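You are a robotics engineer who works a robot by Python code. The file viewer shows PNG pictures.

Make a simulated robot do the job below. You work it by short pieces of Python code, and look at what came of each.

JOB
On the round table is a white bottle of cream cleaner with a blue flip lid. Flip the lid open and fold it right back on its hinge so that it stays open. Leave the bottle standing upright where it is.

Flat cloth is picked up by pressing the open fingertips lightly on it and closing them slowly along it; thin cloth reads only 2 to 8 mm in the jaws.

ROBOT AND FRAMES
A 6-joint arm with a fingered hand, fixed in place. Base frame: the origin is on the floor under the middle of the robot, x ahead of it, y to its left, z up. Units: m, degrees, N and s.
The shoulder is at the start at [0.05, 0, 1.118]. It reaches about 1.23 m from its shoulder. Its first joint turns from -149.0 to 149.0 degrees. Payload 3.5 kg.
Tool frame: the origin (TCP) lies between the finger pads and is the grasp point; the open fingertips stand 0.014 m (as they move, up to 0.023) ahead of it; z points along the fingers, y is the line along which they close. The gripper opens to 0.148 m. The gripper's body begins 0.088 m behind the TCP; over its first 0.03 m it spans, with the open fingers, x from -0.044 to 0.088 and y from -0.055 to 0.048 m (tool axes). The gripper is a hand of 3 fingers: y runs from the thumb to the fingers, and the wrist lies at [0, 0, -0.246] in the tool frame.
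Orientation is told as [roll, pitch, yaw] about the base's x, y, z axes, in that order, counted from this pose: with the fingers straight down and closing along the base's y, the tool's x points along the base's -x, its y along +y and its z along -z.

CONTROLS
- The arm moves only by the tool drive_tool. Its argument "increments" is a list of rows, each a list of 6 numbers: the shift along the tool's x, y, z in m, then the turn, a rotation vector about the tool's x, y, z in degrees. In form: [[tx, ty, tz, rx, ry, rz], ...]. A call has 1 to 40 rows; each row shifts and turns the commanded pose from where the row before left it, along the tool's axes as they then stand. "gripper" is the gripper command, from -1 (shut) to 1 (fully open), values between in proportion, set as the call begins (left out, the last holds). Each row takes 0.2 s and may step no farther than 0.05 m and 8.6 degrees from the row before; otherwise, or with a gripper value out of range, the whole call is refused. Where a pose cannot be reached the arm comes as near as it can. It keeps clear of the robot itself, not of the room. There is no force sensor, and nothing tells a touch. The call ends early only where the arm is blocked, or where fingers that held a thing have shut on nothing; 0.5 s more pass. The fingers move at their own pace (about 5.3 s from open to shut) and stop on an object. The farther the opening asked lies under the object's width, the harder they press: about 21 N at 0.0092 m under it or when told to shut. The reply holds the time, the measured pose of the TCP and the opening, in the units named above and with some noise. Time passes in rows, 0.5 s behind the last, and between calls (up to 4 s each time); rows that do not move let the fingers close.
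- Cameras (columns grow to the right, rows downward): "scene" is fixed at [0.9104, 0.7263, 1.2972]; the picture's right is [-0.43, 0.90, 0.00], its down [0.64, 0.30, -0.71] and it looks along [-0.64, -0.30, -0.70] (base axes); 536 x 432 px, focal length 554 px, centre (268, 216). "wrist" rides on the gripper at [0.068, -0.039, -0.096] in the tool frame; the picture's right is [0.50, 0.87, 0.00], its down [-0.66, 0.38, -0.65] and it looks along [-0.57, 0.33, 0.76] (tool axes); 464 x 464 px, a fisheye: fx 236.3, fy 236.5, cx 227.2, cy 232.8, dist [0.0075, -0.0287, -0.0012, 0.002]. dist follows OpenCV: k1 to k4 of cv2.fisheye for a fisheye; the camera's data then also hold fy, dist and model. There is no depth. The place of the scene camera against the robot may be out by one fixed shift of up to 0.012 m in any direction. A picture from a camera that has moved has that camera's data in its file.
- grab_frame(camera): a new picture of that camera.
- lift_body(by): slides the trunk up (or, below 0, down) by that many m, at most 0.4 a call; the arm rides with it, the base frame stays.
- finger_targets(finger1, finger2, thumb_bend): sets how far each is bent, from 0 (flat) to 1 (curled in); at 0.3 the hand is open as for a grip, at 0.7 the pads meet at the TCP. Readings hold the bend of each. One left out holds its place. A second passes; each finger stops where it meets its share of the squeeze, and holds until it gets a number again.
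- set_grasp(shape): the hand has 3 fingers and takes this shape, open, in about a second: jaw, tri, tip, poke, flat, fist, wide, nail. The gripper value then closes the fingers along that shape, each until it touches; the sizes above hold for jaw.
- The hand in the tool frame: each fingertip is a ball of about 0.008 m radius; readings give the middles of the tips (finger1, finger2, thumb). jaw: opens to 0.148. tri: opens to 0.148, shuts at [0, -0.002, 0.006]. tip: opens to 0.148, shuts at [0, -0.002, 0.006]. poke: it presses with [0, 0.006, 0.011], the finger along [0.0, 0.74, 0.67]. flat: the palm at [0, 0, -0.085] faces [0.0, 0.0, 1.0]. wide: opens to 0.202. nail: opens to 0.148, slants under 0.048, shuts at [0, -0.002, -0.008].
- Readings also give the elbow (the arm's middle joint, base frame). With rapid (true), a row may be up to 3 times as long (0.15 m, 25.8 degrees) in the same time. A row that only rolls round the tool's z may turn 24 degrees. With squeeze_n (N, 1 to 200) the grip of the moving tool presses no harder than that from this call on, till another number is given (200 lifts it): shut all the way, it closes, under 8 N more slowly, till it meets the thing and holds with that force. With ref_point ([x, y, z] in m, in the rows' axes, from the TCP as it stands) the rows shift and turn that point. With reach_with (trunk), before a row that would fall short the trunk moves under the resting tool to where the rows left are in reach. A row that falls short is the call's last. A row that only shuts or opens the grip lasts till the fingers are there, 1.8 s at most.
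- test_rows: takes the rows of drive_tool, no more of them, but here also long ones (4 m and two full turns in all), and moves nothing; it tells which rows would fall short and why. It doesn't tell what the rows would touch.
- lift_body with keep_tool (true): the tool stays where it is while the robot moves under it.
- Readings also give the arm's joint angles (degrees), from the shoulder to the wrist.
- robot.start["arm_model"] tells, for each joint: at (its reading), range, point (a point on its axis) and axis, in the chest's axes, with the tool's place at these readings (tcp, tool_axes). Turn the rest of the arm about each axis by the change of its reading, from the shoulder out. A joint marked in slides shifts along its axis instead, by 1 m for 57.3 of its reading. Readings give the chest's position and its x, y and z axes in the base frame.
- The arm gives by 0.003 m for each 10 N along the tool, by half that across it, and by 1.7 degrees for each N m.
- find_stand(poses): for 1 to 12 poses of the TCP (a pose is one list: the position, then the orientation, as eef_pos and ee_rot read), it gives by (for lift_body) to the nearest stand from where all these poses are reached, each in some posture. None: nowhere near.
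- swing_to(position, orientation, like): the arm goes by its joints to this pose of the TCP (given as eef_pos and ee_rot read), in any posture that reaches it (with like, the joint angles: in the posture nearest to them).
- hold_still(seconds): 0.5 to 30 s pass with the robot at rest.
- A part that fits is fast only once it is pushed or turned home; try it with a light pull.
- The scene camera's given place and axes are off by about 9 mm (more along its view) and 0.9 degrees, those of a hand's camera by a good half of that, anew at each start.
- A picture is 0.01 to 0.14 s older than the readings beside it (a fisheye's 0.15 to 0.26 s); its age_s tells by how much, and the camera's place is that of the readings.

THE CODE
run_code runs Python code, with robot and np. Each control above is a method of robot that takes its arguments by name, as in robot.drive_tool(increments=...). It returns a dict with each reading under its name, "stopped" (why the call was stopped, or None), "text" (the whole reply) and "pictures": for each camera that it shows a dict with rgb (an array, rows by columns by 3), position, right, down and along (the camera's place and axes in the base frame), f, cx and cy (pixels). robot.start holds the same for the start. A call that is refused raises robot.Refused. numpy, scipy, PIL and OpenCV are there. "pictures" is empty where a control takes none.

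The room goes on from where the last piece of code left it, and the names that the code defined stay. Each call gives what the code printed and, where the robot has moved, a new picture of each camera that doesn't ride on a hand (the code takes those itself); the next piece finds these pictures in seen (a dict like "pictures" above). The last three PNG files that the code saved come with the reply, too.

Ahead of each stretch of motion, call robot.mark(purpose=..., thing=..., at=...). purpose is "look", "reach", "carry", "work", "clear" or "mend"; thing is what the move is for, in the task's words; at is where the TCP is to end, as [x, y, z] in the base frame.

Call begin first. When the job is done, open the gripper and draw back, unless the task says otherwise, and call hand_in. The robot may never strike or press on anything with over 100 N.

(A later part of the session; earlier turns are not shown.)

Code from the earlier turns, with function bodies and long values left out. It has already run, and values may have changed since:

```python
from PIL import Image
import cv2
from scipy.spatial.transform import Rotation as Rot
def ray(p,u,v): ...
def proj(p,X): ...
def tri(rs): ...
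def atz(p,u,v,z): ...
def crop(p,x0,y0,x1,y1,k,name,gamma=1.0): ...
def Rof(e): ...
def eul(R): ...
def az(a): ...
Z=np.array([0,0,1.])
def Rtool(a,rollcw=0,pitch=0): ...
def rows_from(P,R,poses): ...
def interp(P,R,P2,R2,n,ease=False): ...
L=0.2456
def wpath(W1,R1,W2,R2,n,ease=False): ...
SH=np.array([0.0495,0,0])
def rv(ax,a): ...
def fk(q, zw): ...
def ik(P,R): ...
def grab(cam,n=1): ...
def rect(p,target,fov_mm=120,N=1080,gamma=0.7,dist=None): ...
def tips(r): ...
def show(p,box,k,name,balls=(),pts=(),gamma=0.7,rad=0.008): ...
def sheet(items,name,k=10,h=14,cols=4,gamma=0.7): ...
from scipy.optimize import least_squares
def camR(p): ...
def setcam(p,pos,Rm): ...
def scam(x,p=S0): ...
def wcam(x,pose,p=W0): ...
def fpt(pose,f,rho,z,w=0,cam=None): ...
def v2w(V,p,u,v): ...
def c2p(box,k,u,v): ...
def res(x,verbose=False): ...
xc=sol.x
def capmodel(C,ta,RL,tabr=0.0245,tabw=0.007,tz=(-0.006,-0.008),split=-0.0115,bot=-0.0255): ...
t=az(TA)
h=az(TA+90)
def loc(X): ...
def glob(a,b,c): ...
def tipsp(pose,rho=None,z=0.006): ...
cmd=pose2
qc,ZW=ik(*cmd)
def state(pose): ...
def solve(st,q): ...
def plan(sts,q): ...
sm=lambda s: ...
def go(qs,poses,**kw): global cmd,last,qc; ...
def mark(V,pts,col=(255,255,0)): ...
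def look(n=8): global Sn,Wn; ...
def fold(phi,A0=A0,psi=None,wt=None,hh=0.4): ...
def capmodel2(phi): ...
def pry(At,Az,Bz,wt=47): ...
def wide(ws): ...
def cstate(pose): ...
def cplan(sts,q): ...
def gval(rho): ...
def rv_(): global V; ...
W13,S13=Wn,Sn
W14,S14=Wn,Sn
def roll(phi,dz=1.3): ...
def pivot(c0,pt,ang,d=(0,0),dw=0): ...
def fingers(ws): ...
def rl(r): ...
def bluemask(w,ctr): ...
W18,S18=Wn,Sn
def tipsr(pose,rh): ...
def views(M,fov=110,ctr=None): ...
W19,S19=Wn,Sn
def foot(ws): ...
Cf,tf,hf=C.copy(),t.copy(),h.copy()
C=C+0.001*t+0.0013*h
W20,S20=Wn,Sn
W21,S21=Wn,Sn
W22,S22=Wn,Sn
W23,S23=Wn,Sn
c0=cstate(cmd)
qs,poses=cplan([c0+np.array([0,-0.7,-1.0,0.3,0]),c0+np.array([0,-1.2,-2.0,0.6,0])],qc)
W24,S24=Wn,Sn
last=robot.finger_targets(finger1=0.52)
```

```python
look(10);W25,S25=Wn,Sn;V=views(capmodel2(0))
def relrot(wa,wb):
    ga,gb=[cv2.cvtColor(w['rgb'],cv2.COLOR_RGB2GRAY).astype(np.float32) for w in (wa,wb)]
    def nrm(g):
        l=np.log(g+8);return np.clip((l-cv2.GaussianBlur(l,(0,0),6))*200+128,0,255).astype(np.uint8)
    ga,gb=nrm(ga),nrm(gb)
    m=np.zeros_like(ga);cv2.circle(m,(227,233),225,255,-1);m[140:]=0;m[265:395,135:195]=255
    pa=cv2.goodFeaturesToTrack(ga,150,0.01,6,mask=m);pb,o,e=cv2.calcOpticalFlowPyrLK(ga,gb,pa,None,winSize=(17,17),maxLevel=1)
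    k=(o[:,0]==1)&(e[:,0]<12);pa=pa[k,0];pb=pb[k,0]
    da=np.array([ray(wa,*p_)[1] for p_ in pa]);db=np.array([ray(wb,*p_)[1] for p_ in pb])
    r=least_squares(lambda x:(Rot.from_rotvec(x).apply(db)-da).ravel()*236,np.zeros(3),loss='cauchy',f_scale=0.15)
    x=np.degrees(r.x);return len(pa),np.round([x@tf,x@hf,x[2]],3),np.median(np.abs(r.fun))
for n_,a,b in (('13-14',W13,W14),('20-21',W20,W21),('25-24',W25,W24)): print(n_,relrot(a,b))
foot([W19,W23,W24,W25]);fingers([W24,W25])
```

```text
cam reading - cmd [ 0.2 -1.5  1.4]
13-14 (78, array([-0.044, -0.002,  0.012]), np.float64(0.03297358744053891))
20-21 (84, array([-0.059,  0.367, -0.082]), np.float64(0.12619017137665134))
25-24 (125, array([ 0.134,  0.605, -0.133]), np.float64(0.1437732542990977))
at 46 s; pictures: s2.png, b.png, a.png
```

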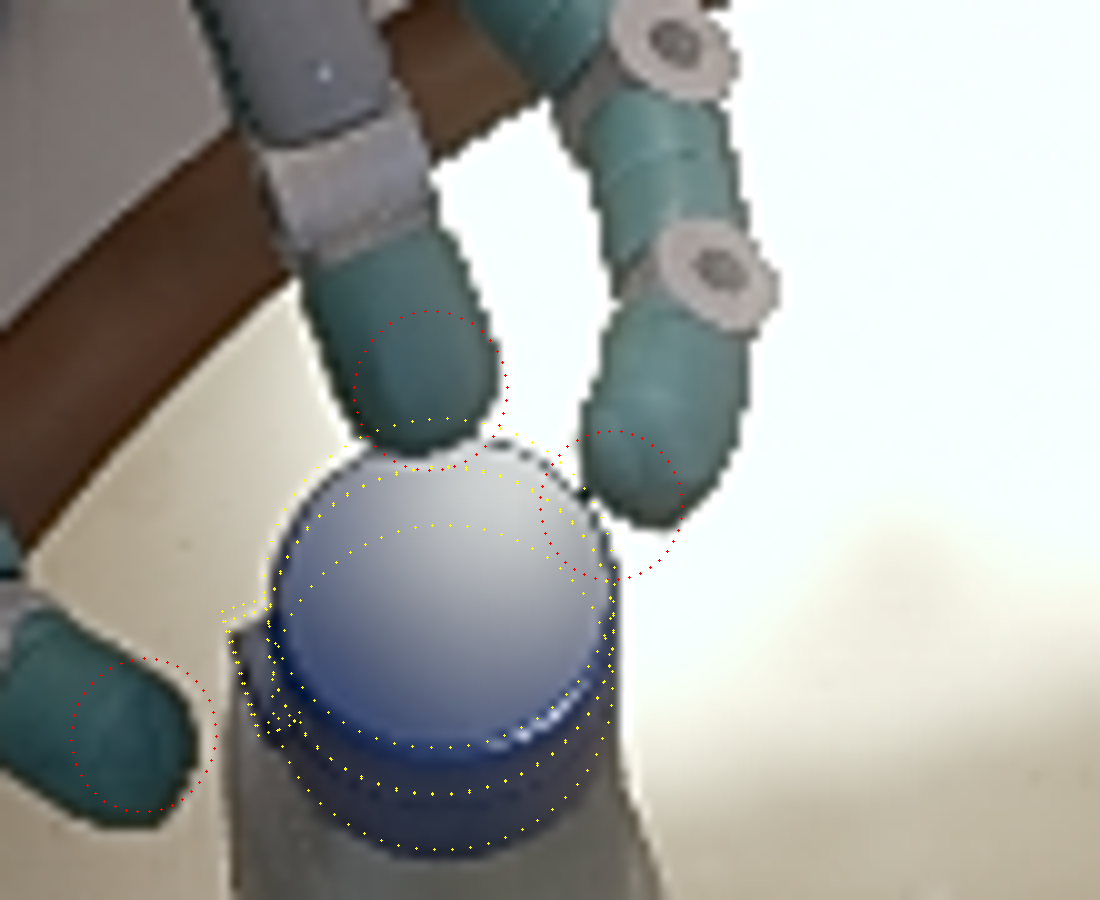

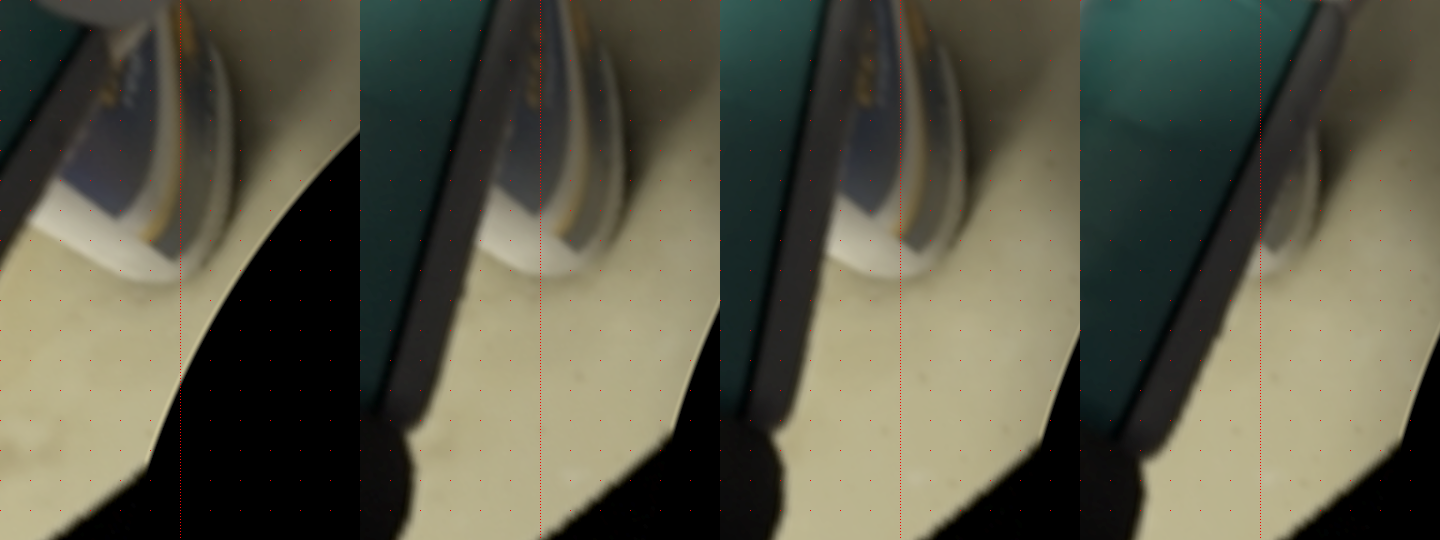

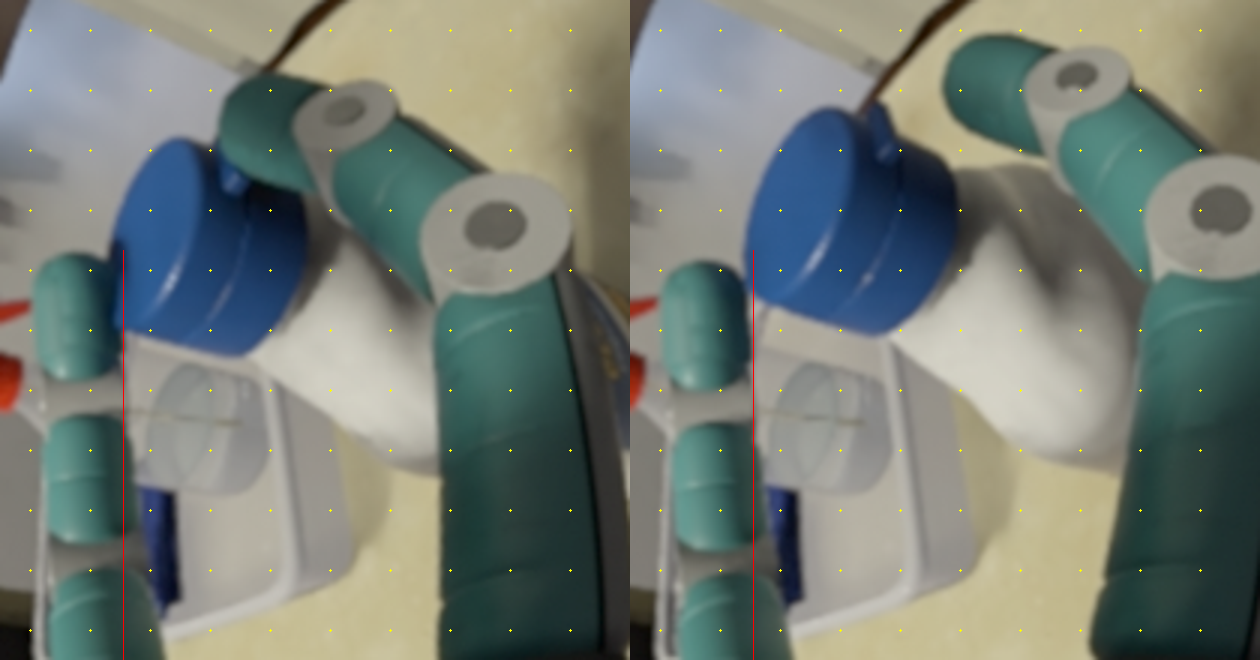

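```python
C=C+0.001*h-0.0005*t
qT=np.array([45.3,0.0,0,-90,-91.0]);d_=C-SH;qT[0]=np.degrees(np.arctan2(d_[1],d_[0]));qT[1]=np.hypot(d_[0],d_[1]);qT[4]=qT[0]-137
robot.mark(purpose='reach',thing='blue flip lid: grip the cap from above, thumb at the tab',at=[float(x) for x in fk(qT,ZW+0.255)[0]])
last=robot.lift_body(by=0.245);print(last['text'])
ZW+=0.245;cmd=fk(qc,ZW);print(cmd[0])
n=36;qa_=qc.copy();QS=[];PS=[]
for i in range(1,n+1):
    u=i/n;v=1-(1-u)**1.35
    q=qa_+(qT-qa_)*v;q[4]=qa_[4]+(qT[4]-qa_[4])*u
    QS.append(q);PS.append(fk(q,ZW+0.01*min(1,i/20)))
rows=np.array(rows_from(*cmd,PS));print(np.linalg.norm(rows[:,3:],axis=1).max())
RHO=0.045
go(QS[:20],PS[:20],gripper=gval(RHO))
```

```text
t: 49.4
eef_pos: [0.6258, 0.5799, 0.955]
ee_rot: [-85.7, -2.1, 139.2]
width: 0.0525
shape: fingers
bend: [0.52, 0.61, 0.55]
fingertips: [[0.0358, 0.0195, 0.0061], [-0.0264, 0.0032, 0.006], [0.0002, -0.0374, 0.0061]]
joint angles: [-43.5, 0.0, 3.8, 3.8, 53.6, -7.2, 128.3]
elbow: [0.392, 0.3266, 0.9713]
trunk travel left (down, up): [-0.488, 0.482]
chest position: [-0.0006, -0.0006, 0.9731]
chest axes: [[1.0, 0.0, 0.0], [0.0, 1.0, -0.0001], [0.0, 0.0001, 1.0]]
[0.6252 0.5801 0.9554]
8.693143874762528
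Traceback (most recent call last):
  File "code48", line 14, in <module>
    go(QS[:20],PS[:20],gripper=gval(RHO))
    ~~^^^^^^^^^^^^^^^^^^^^^^^^^^^^^^^^^^^
  File "code12", line 4, in go
    last=robot.drive_tool(increments=rows_from(*cmd,poses),**kw)
Refused: row 1 steps farther than a row can; nothing moved
at 49 s; pictures: scene
```

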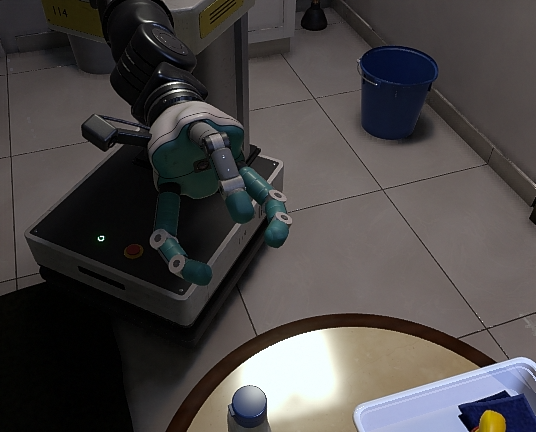

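```python
S26=scam(xc,grab('scene',10))
n=38;QS=[];PS=[]
for i in range(1,n+1):
    u=i/n;v=1-(1-u)**1.35
    q=qa_+(qT-qa_)*v;q[4]=qa_[4]+(qT[4]-qa_[4])*u
    QS.append(q);PS.append(fk(q,ZW+0.01*min(1,i/20)))
go(QS[:23],PS[:23],gripper=gval(RHO))
```

```text
t: 51.4
eef_pos: [0.6108, 0.6479, 0.8856]
ee_rot: [-58.4, 47.3, 178.0]
width: 0.0741
shape: jaw
bend: [0.5, 0.5, 0.5]
fingertips: [[0.0391, 0.0233, 0.0058], [-0.0394, 0.0227, 0.0061], [0.0, -0.0448, 0.0061]]
joint angles: [-43.9, 0.0, 5.6, 5.6, 41.4, -28.3, 83.1]
elbow: [0.4348, 0.3706, 0.9742]
out of reach, approached as far as the arm can: row 8 (row 8: the arm can't take that pose from this posture; short by 0.004 m and 4.0 degrees)
joints allow a turn about the tool's z of: [90.0, -250.0]
trunk travel left (down, up): [-0.488, 0.482]
chest position: [-0.0006, -0.0006, 0.973]
chest axes: [[1.0, 0.0, 0.0], [0.0, 1.0, -0.0002], [0.0, 0.0002, 1.0]]
cmd [0.6116 0.643  0.7668] [ 24.8744  13.4503 -39.9651] [ 44.7352   0.7538  15.7575 -66.463   -5.6231]
tips cmd [-92.9  44.4  77.5 -17.5  52.4  59.3 -55.3 -13.2  40.8]
tips meas [-21.6  53.2 196.5 -60.5  16.5 139.1 -96.2  31.1 207. ]
at 51 s; pictures: scene
```

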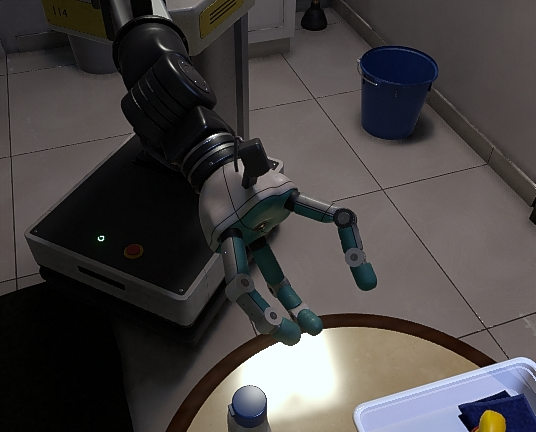

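```python
look(10);W27,S27,pose27=Wn,Sn,cmd
Image.fromarray(rect(Wn,C-0.01*Z,110,1000,gamma=0.6)['rgb']).save('v.png')
crop(S26,215,375,285,432,16,'c2.png',0.6)
```

```text
cam reading - cmd [ 66.9 -31.1 141.6]
at 51 s; pictures: v.png, c2.png
```

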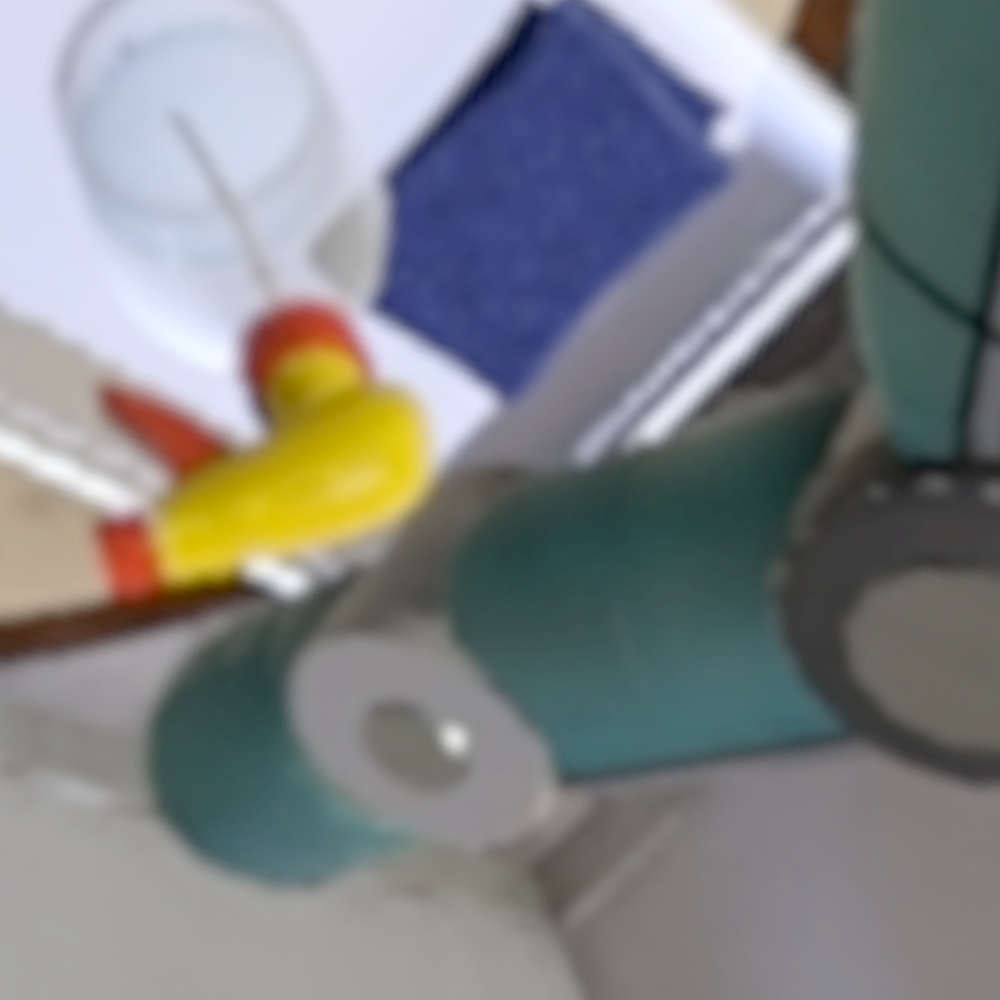

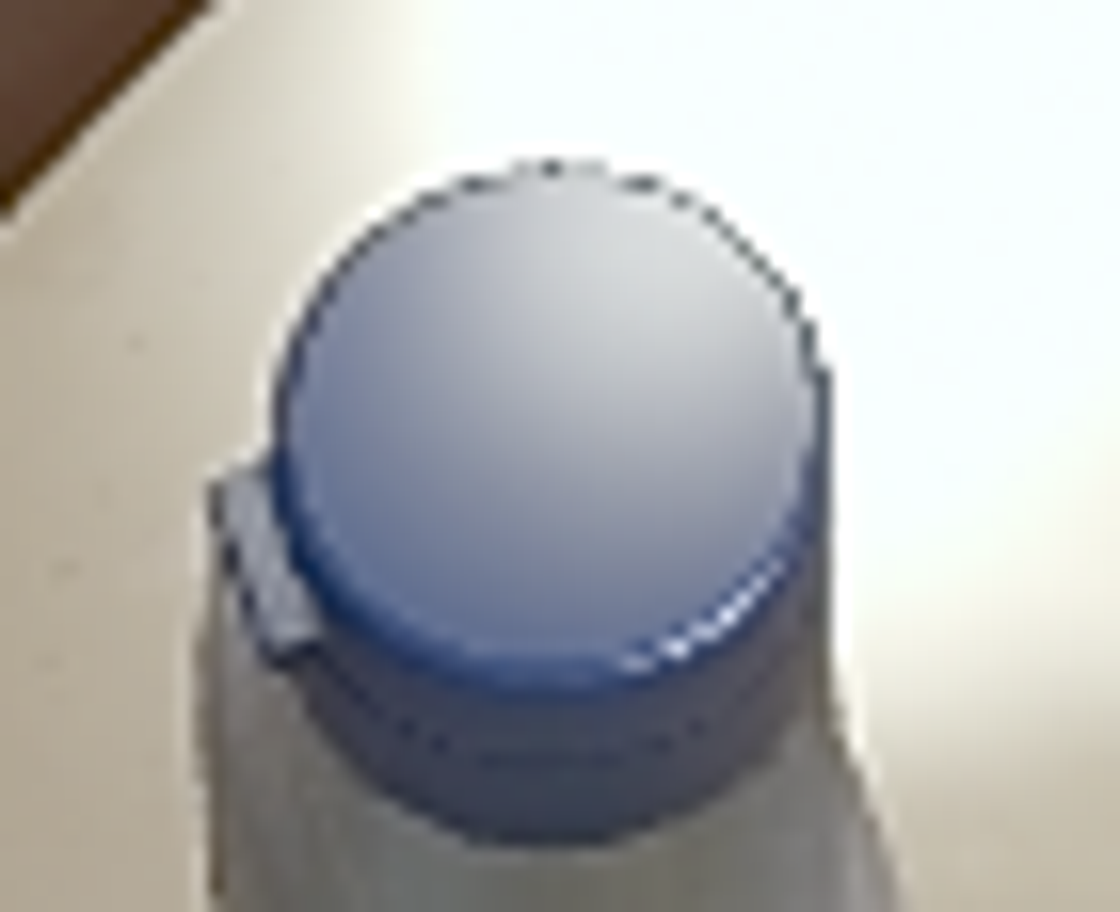

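```python
cmd=(np.array(last['eef_pos']),Rof(last['ee_rot']));qc,zw_=ik(*cmd);print(qc,zw_,QS[7],PS[7][0],eul(PS[7][1]))
cmd=fk(qc,ZW)
PS=[fk(q,ZW) for q in QS]
print([loc(tipsp(p_))[:,2].min() for p_ in PS[20::3]])
print(robot.test_rows(increments=rows_from(*cmd,PS[8:]))['text'])
go(QS[8:23],PS[8:23])
```

```text
[ 43.8985   0.6377  41.6649 -28.4029  82.8339] 0.9728730043724116 [ 43.9014   0.6423  40.1678 -30.0012  80.4803] [0.6106 0.6499 0.8837] [ -54.0409   49.4059 -176.8233]
[np.float64(42.1), np.float64(26.5), np.float64(18.4), np.float64(15.9), np.float64(16.8), np.float64(18.7)]
every row is in reach
fingertips at the last pose, as now bent (base frame): [[0.587, 0.573, 0.721], [0.641, 0.63, 0.721], [0.664, 0.555, 0.721]]
Traceback (most recent call last):
  File "code51", line 7, in <module>
    go(QS[8:23],PS[8:23])
    ~~^^^^^^^^^^^^^^^^^^^
  File "code12", line 4, in go
    last=robot.drive_tool(increments=rows_from(*cmd,poses),**kw)
Refused: row 1 steps farther than a row can; nothing moved
at 51 s; pictures: scene
```

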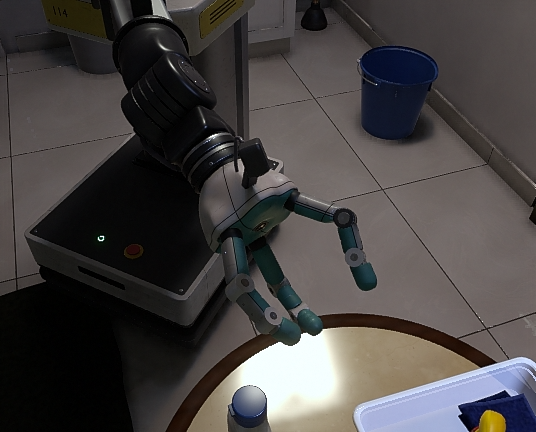

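```python
look(10);W27,S27,pose27=Wn,Sn,cmd
Image.fromarray(rect(Wn,C-0.01*Z,90,1000,gamma=0.6)['rgb']).save('v.png')
```

```text
cam reading - cmd [-1.4 -1.7  0.2]
at 51 s; pictures: v.png
```

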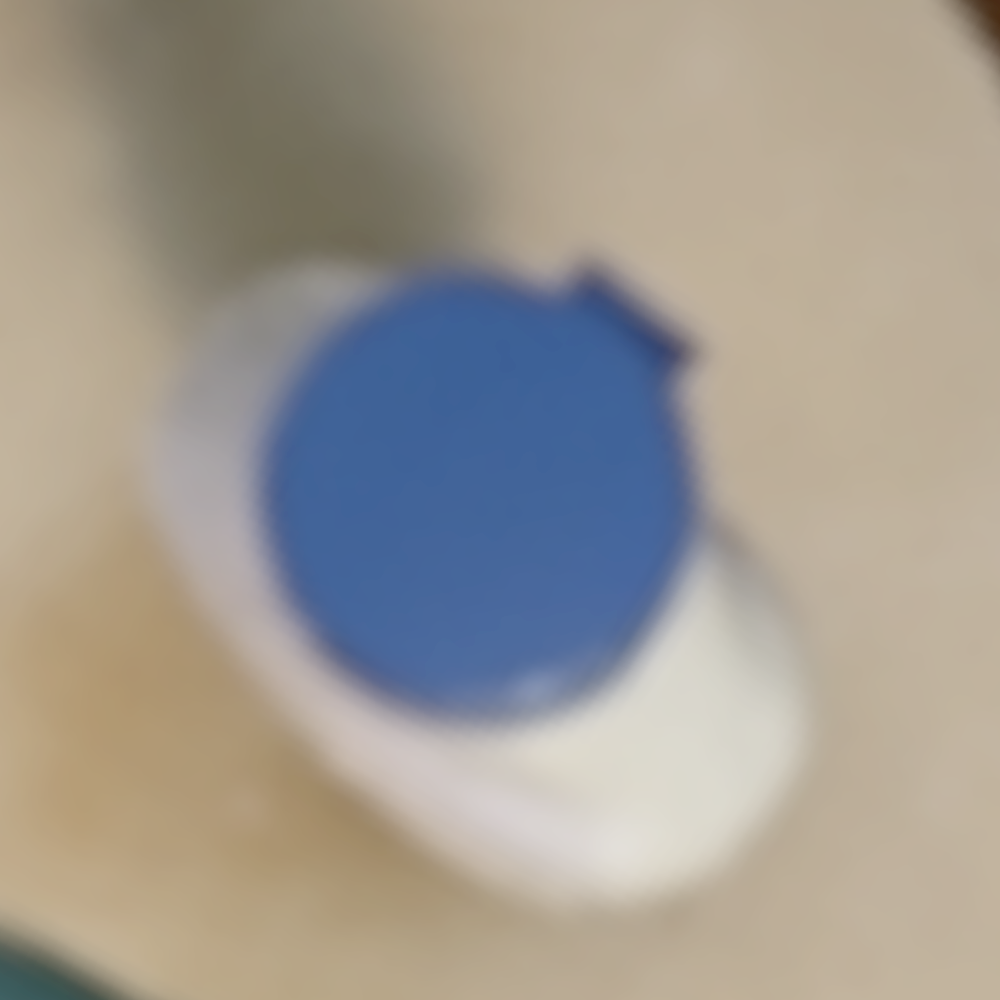

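```python
go(QS[7:23],PS[7:23])
```

```text
t: 55.0
eef_pos: [0.6123, 0.6419, 0.7567]
ee_rot: [24.8, 13.3, -40.2]
width: 0.0741
shape: jaw
bend: [0.5, 0.5, 0.5]
fingertips: [[0.0391, 0.0233, 0.0058], [-0.0394, 0.0227, 0.0061], [0.0, -0.0448, 0.0061]]
joint angles: [-44.7, 0.0, 9.0, 9.0, 15.7, -66.4, -5.6]
elbow: [0.5141, 0.4597, 0.9703]
joints allow a turn about the tool's z of: [170.0, -160.0]
trunk travel left (down, up): [-0.488, 0.482]
chest position: [-0.0006, -0.0005, 0.973]
chest axes: [[1.0, 0.0, 0.0], [0.0, 1.0, -0.0002], [0.0, 0.0002, 1.0]]
cmd [0.6116 0.643  0.7568] [ 24.8744  13.4503 -39.9651] [ 44.7352   0.7538  15.7575 -66.463   -5.6231]
tips cmd [-92.9  44.4  67.5 -17.5  52.4  49.3 -55.3 -13.2  30.8]
tips meas [-91.6  45.   67.8 -15.7  52.3  49.2 -54.2 -13.2  30.7]
at 55 s; pictures: scene
```

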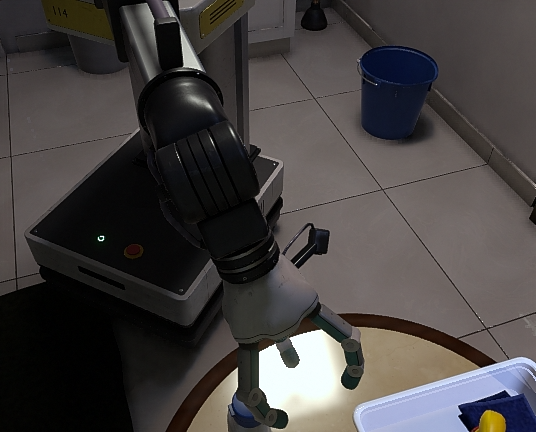

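```python
look(10);W28,S28,pose28=Wn,Sn,cmd
Image.fromarray(rect(Wn,C-0.01*Z,90,1000,gamma=0.6)['rgb']).save('v.png')
```

```text
cam reading - cmd [-0.5 -1.7  1. ]
at 55 s; pictures: v.png
```

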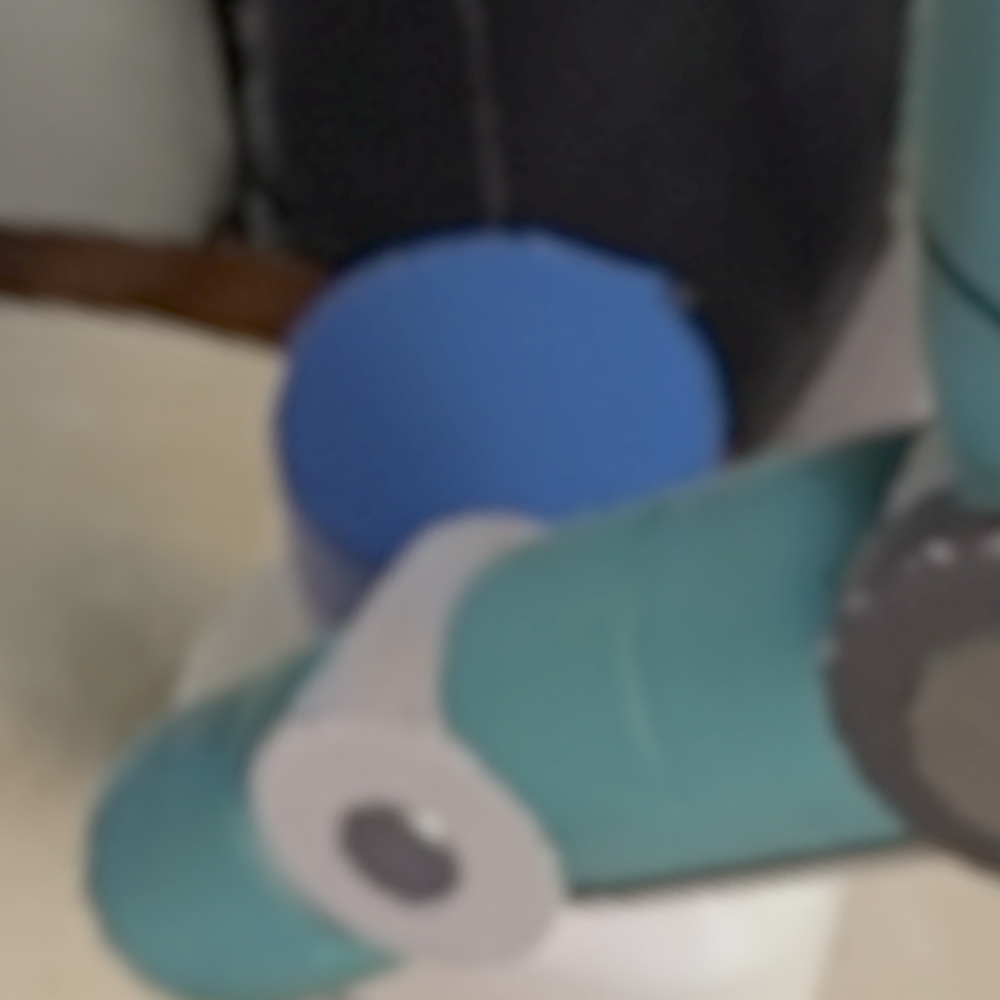

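```python
Hp=glob(-19.4,0,-11)
for i in range(22,32):
    w=wcam(xc,PS[i],W28);d=w['position']-Hp
    print(i,np.round(proj(w,Hp)),np.round(proj(w,tipsp(PS[i])[2])),np.round(np.degrees(np.arctan2(d[1],d[0]))),np.round(np.degrees(np.arcsin(d[2]/np.linalg.norm(d)))))
```

```text
22 [[139. 205.]] [[154. 179.]] 171.0 59.0
23 [[144. 194.]] [[154. 179.]] 176.0 58.0
24 [[151. 185.]] [[154. 179.]] -178.0 58.0
25 [[161. 177.]] [[154. 179.]] -172.0 58.0
26 [[171. 170.]] [[154. 179.]] -166.0 58.0
27 [[183. 166.]] [[154. 179.]] -159.0 58.0
28 [[195. 163.]] [[154. 179.]] -152.0 58.0
29 [[207. 163.]] [[154. 179.]] -144.0 58.0
30 [[219. 165.]] [[154. 179.]] -137.0 58.0
31 [[229. 168.]] [[154. 179.]] -129.0 58.0
at 55 s; pictures: none, as the robot has not moved
```

```python
go(QS[23:29],PS[23:29])
```

```text
t: 57.1
eef_pos: [0.6189, 0.6173, 0.7348]
ee_rot: [14.3, -1.4, -5.9]
width: 0.0741
shape: jaw
bend: [0.5, 0.5, 0.5]
fingertips: [[0.0391, 0.0233, 0.0058], [-0.0394, 0.0227, 0.0061], [0.0, -0.0448, 0.0061]]
joint angles: [-45.0, 0.0, 10.0, 10.0, 8.0, -78.0, -40.2]
elbow: [0.5357, 0.4839, 0.971]
joints allow a turn about the tool's z of: [210.0, -130.0]
trunk travel left (down, up): [-0.488, 0.482]
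chest position: [-0.0006, -0.0005, 0.973]
chest axes: [[1.0, 0.0, 0.0], [0.0, 1.0, -0.0002], [0.0, 0.0002, 1.0]]
cmd [0.62   0.6173 0.7354] [14.1089 -1.4444 -5.93  ] [ 45.0034   0.7896   7.9066 -78.1898 -40.0644]
tips cmd [-74.2   6.4  31.8 -14.6  56.6  33.7  -1.9 -18.3  16.3]
tips meas [-75.5   6.1  31.7 -15.2  56.3  33.2  -2.8 -18.9  15.5]
at 57 s; pictures: scene
```

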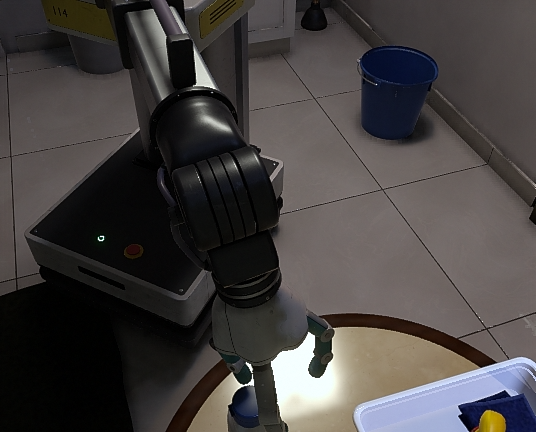

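```python
look(12);W29,S29,pose29=Wn,Sn,cmd
Image.fromarray(rect(Wn,C-0.01*Z,80,1000,gamma=0.6)['rgb']).save('v.png')
```

```text
cam reading - cmd [-1.  -1.4 -0.1]
at 57 s; pictures: v.png
```

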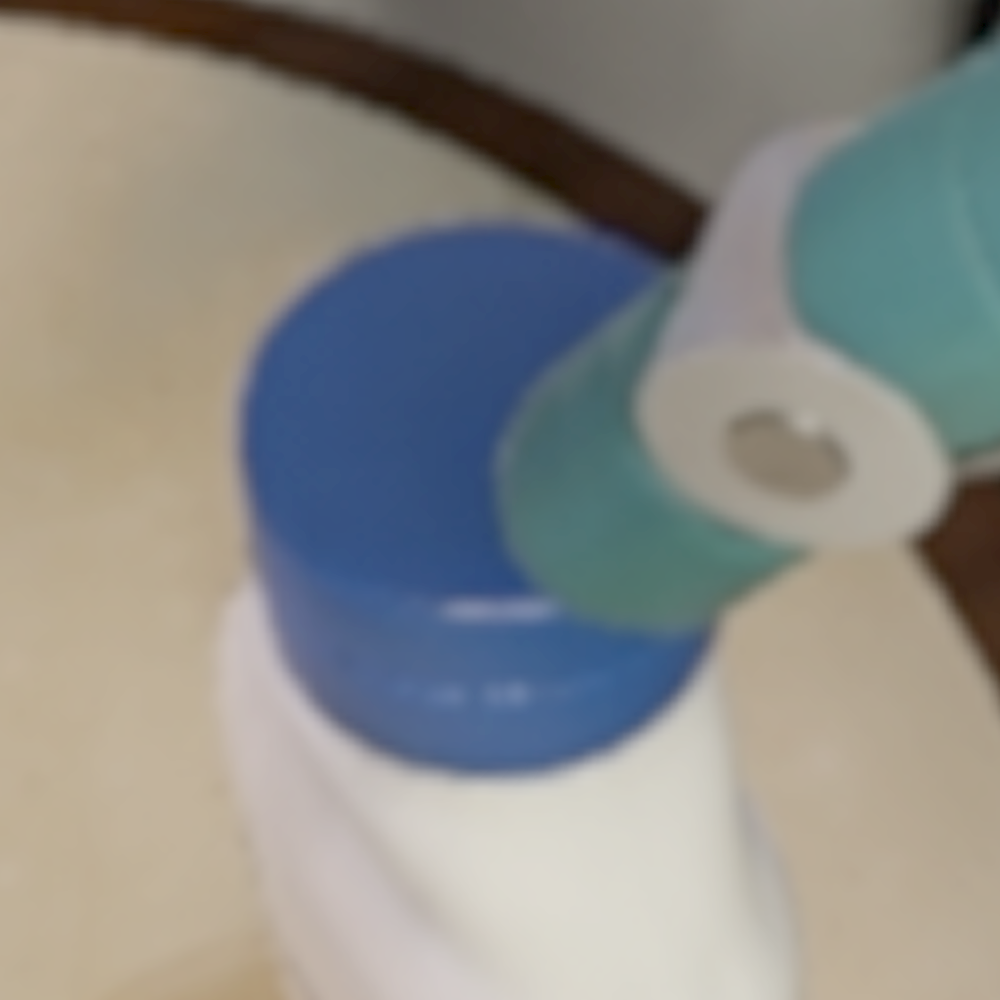

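```python
def relpose(wa,wb):
    ga,gb=[cv2.cvtColor(w['rgb'],cv2.COLOR_RGB2GRAY).astype(np.float32) for w in (wa,wb)]
    def nrm(g):
        l=np.log(g+8);return np.clip((l-cv2.GaussianBlur(l,(0,0),6))*200+128,0,255).astype(np.uint8)
    ga,gb=nrm(ga),nrm(gb)
    m=np.zeros_like(ga);cv2.circle(m,(227,233),222,255,-1);m[140:]=0;m[265:395,135:195]=255;m[280:395,260:325]=255
    pa=cv2.goodFeaturesToTrack(ga,200,0.01,6,mask=m)
    Xs=[]
    for p_ in pa[:,0]:
        o,d=ray(wa,*p_);D=1.2
        if d[2]<0:
            Dt=(0.48-o[2])/d[2]
            if np.linalg.norm((o+Dt*d)[:2]-[0.65,0.74])<0.33: D=Dt
        Xs.append(o+D*d)
    Xs=np.array(Xs);p0=proj(wb,Xs).astype(np.float32)[:,None]
    pb,o,e=cv2.calcOpticalFlowPyrLK(ga,gb,pa,p0.copy(),winSize=(17,17),maxLevel=1,flags=cv2.OPTFLOW_USE_INITIAL_FLOW)
    k=(o[:,0]==1)&(e[:,0]<14);Xs=Xs[k];pb=pb[k,0]
    da=Xs-wb['position'];da/=np.linalg.norm(da,axis=1)[:,None];db=np.array([ray(wb,*p_)[1] for p_ in pb])
    r=least_squares(lambda x:(Rot.from_rotvec(x).apply(db)-da).ravel()*236,np.zeros(3),loss='cauchy',f_scale=0.25)
    x=np.degrees(r.x);return len(pb),np.round([x@tf,x@hf,x[2]],2),round(float(np.median(np.abs(r.fun))),2)
for n_,a,b in (('25-23',W25,W23),('25-24',W25,W24),('25-18',W25,W18),('25-22',W25,W22),('19-20',W19,W20),('19-21',W19,W21),('23-22',W23,W22)): print(n_,relpose(a,b))
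```

```text
25-23 (126, array([-0.27,  1.84,  0.16]), 0.22)
25-24 (138, array([ 0.13,  0.6 , -0.12]), 0.16)
25-18 (134, array([-0.06,  0.92,  0.02]), 0.16)
25-22 (86, array([-0.35,  1.83,  0.01]), 0.87)
19-20 (74, array([-0.01,  0.34, -0.01]), 0.39)
19-21 (76, array([-0.06,  0.74, -0.09]), 0.37)
23-22 (67, array([-0.13, -0.09, -0.18]), 0.53)
at 57 s; pictures: none, as the robot has not moved
```

```python
ims=[]
for w in (W25,W23,W18):
    im=rect(w,C-0.013*Z,56,640,gamma=1)['rgb'].astype(float)
    g=np.log(im[...,2]+5);g=np.clip((g-cv2.GaussianBlur(g,(0,0),25))*500+128,0,255).astype(np.uint8)
    ims.append(np.vstack([((im/255)**.6*255).astype(np.uint8),np.dstack([g]*3)]))
Image.fromarray(np.hstack(ims)).save('a.png')
```

```text
at 57 s; pictures: a.png
```

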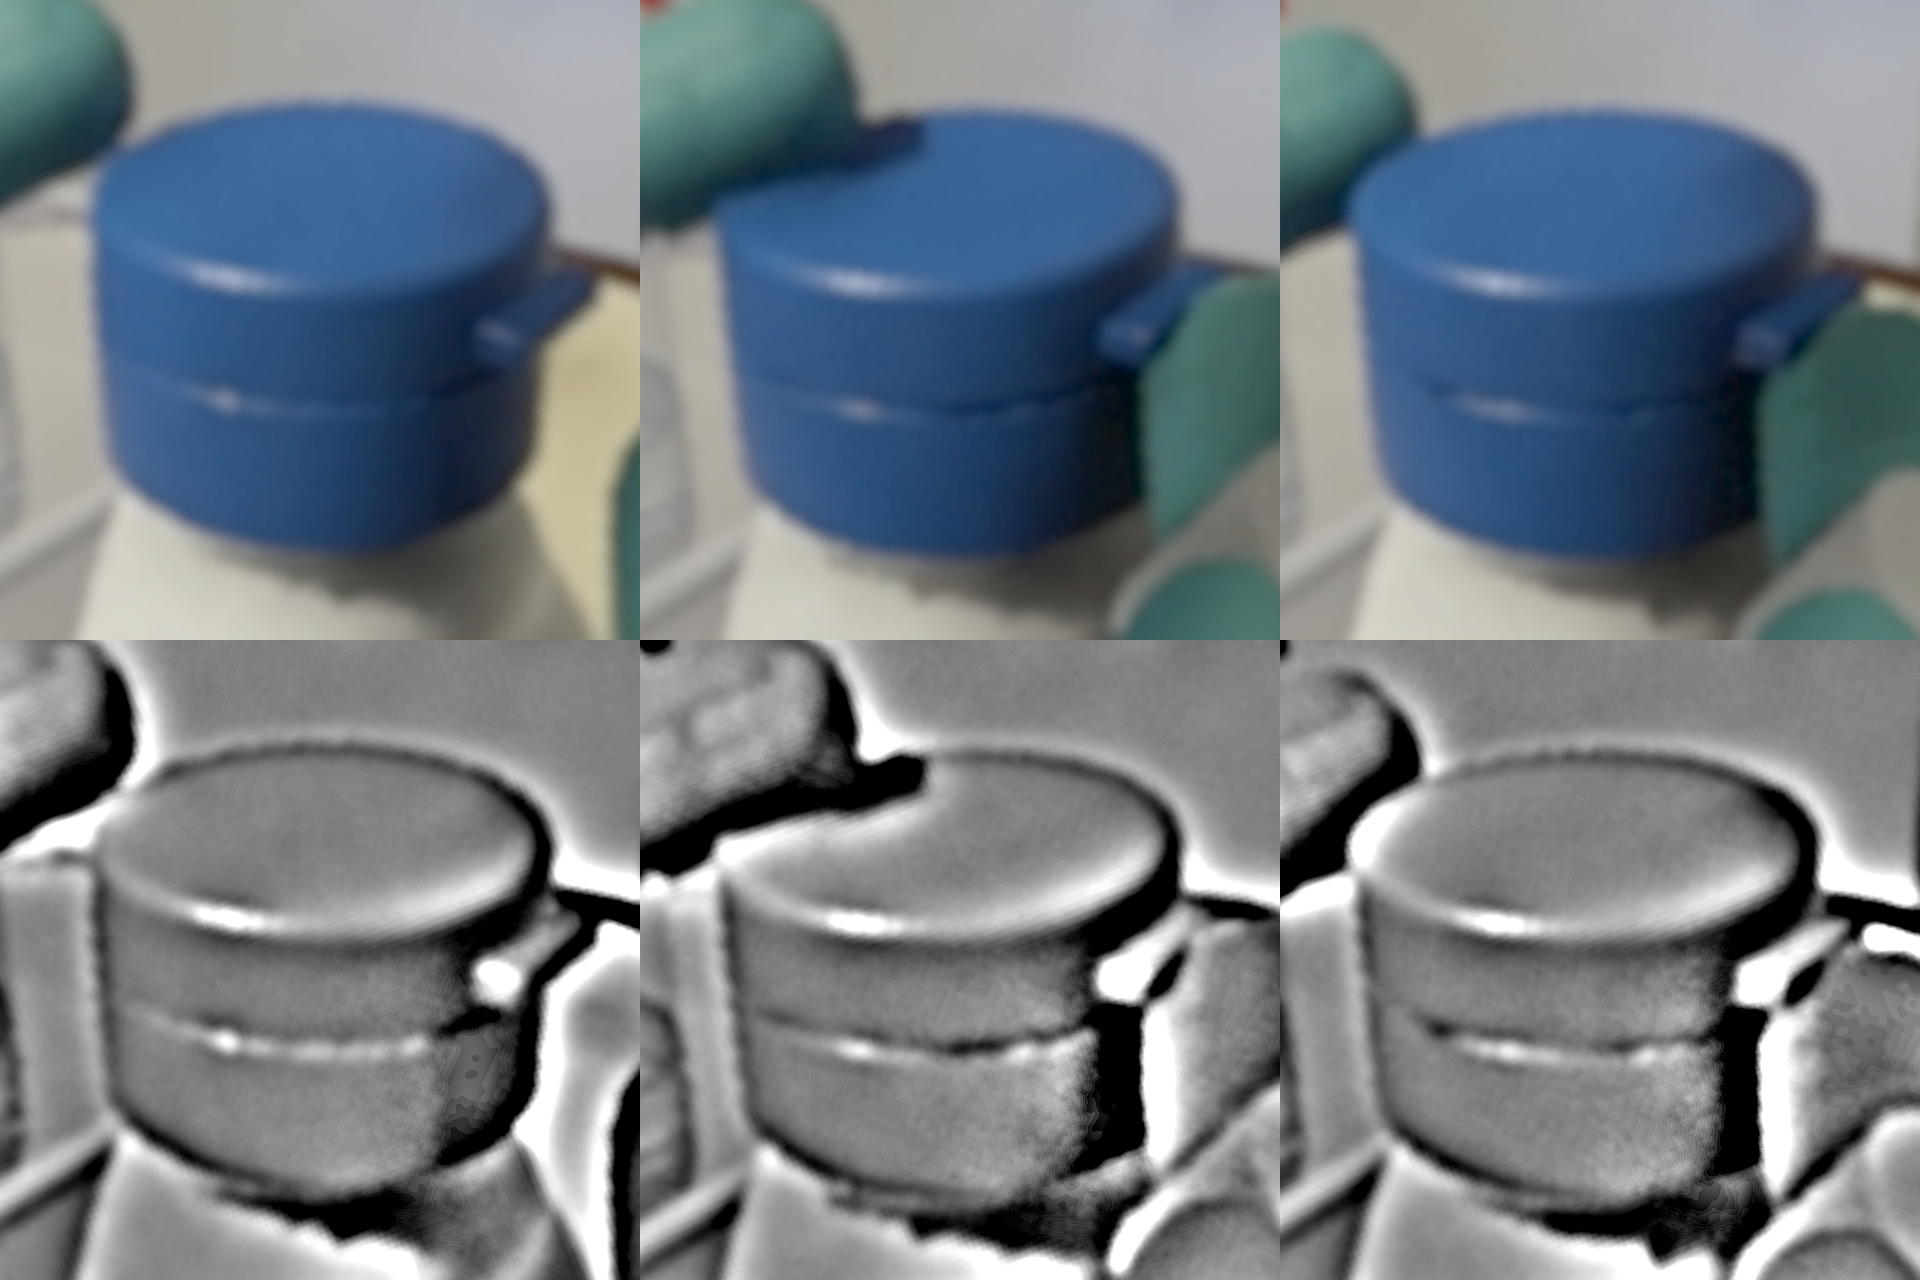

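```python
C=C+0.0004*t+0.0004*h
TA=-42.5;t=az(TA);h=az(TA+90)
def top(ct,ch,tilt,pitch=0,zw=None):
    # tilt>0: hand turned in the lid's opening sense; ct,ch: middle of the fingertips (mm)
    R=rv(t,pitch)@rv(-h,tilt)@np.c_[-h,-t,-Z]
    c=glob(ct,ch,0);c[2]=(ZW if zw is None else zw)+(L+0.006)*R[2,2]
    return c-0.006*R[:,2],R
pT=top(0.5,0,-3);qT2,_=ik(*pT);print(qT2,np.linalg.det(pT[1]))
us=np.linspace(0,1,9)[1:];us=0.6*us+0.4*(1-(1-us)**2)
QS=[qc+(qT2-qc)*u for u in np.linspace(0,1,9)[1:]];PS=[fk(q,ZW) for q in QS]
dz=(-18.2-loc(tipsp(pT,0.029))[2,2])/1000;print(dz)
robot.mark(purpose='reach',thing='blue flip lid: grip the cap from above, thumb at the tab',at=[float(x) for x in pT[0]+dz*Z])
go(QS,PS)
look(4);V=rect(Wn,C-0.01*Z,120,1000,gamma=1);show(V,(0,0,1000,1000),1,'v0.png',tipsp(cmd),capmodel2(0))
def lift(dz):
    global ZW,cmd,last
    last=robot.lift_body(by=float(dz));ZW+=dz;cmd=fk(qc,ZW);print(last['text']);print('cmd',cmd[0],loc(tips(last)).ravel(),rl(last))
if np.linalg.norm(np.array(last['eef_pos'])-cmd[0])<0.003: lift(dz)
```

```text
[ 44.2986   0.8267   2.9953 -90.1675 -93.197 ] 0.9999999999999998
-0.036599999999999994
t: 59.1
eef_pos: [0.6314, 0.5862, 0.7263]
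ee_rot: [3.0, 0.1, 47.3]
width: 0.0741
shape: jaw
bend: [0.5, 0.5, 0.5]
fingertips: [[0.0391, 0.0233, 0.0058], [-0.0394, 0.0227, 0.0061], [0.0, -0.0448, 0.0061]]
joint angles: [-44.3, 0.0, 11.1, 11.1, 2.9, -90.1, -93.1]
elbow: [0.5686, 0.5084, 0.9722]
joints allow a turn about the tool's z of: [260.0, -80.0]
trunk travel left (down, up): [-0.488, 0.482]
chest position: [-0.0006, -0.0006, 0.9729]
chest axes: [[1.0, 0.0, 0.0], [0.0, 1.0, -0.0001], [0.0, 0.0001, 1.0]]
cmd [0.6317 0.5861 0.7282] [ 3.   0.  47.5] [ 44.2986   0.8267   2.9953 -90.1675 -93.197 ]
tips cmd [-22.  -39.   21.1 -22.   39.   21.1  45.4   0.   17.6]
tips meas [-23.2 -39.2  19.5 -22.4  39.3  19.   44.9  -0.3  15.6]
cam reading - cmd [ 0.2 -1.2  1.1]
t: 60.0
eef_pos: [0.6326, 0.5856, 0.6908]
ee_rot: [3.0, 0.1, 47.2]
width: 0.0741
shape: jaw
bend: [0.5, 0.5, 0.5]
fingertips: [[0.0391, 0.0233, 0.0058], [-0.0394, 0.0227, 0.0061], [0.0, -0.0448, 0.0061]]
joint angles: [-44.3, 0.0, 11.1, 11.1, 2.9, -90.1, -92.9]
elbow: [0.5691, 0.5059, 0.9371]
trunk travel left (down, up): [-0.452, 0.518]
chest position: [-0.0005, -0.0007, 0.9354]
chest axes: [[1.0, 0.0, 0.0], [0.0, 1.0, -0.0002], [0.0, 0.0002, 1.0]]
cmd [0.6317 0.5861 0.6916] [-22.  -38.7 -16.  -21.   39.8 -16.5  46.2  -0.  -19.9] [(45.5, 0.6, 5.8), (45.5, 0.0, 6.1000000000000005), (44.8, 0.0, 6.1000000000000005)]
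at 60 s; pictures: scene, v0.png
```

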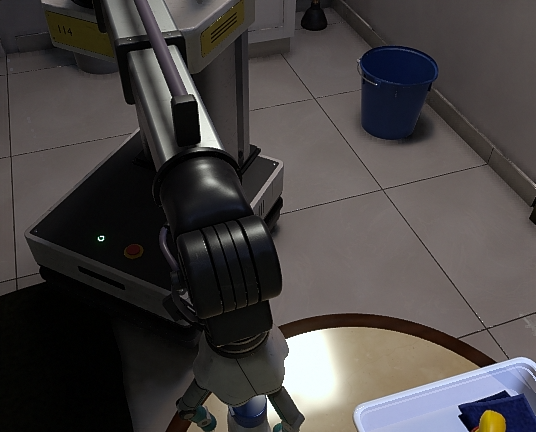

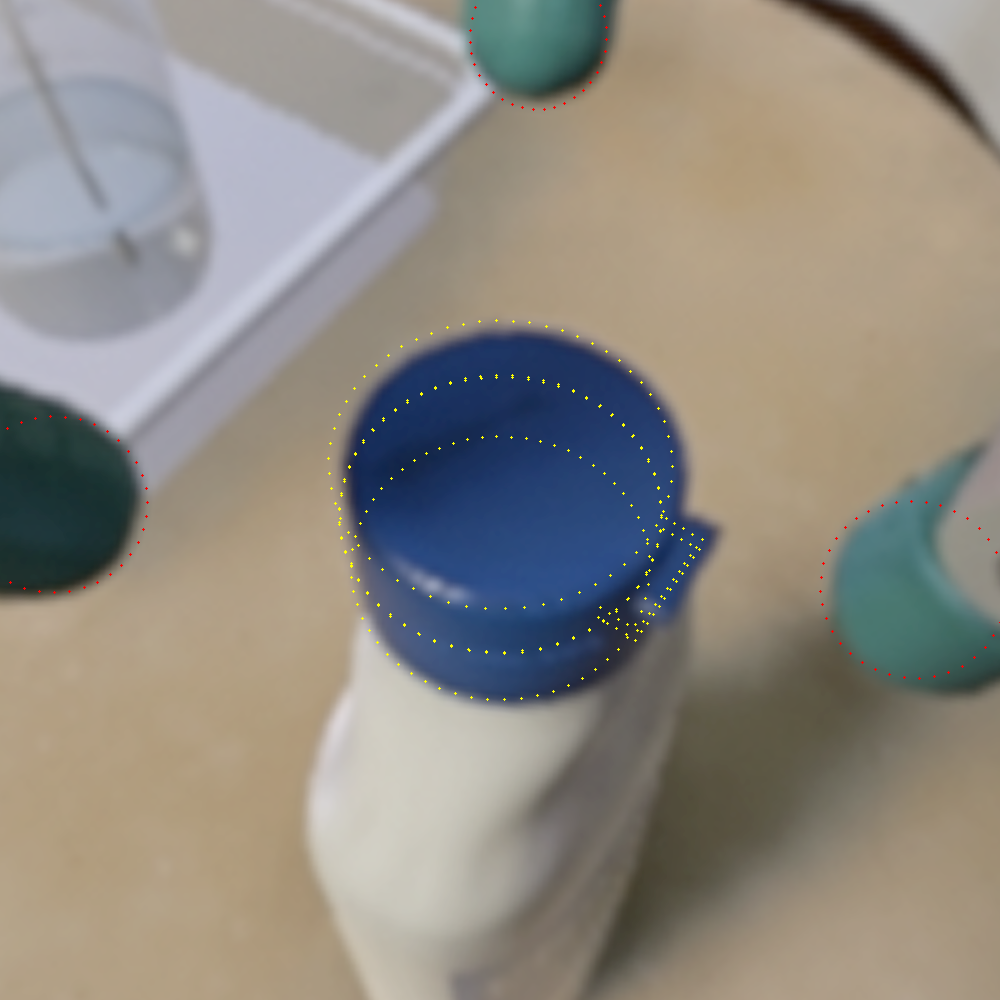

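```python
look(8);W30,S30,pose30=Wn,Sn,cmd
def views(M,fov=120,ctr=None):
    T=tipsr(cmd,[x[0] for x in rl(last)])
    V=rect(Wn,C-0.008*Z if ctr is None else ctr,fov,1000,gamma=1)
    show(V,(0,0,1000,1000),1,'v.png',T,M,gamma=0.7);show(Sn,(185,332,315,432),8,'s2.png',T,M,gamma=0.6);return V
V=views(capmodel2(0))
```

```text
cam reading - cmd [ 0.4 -1.3  0.7]
at 60 s; pictures: v.png, s2.png
```

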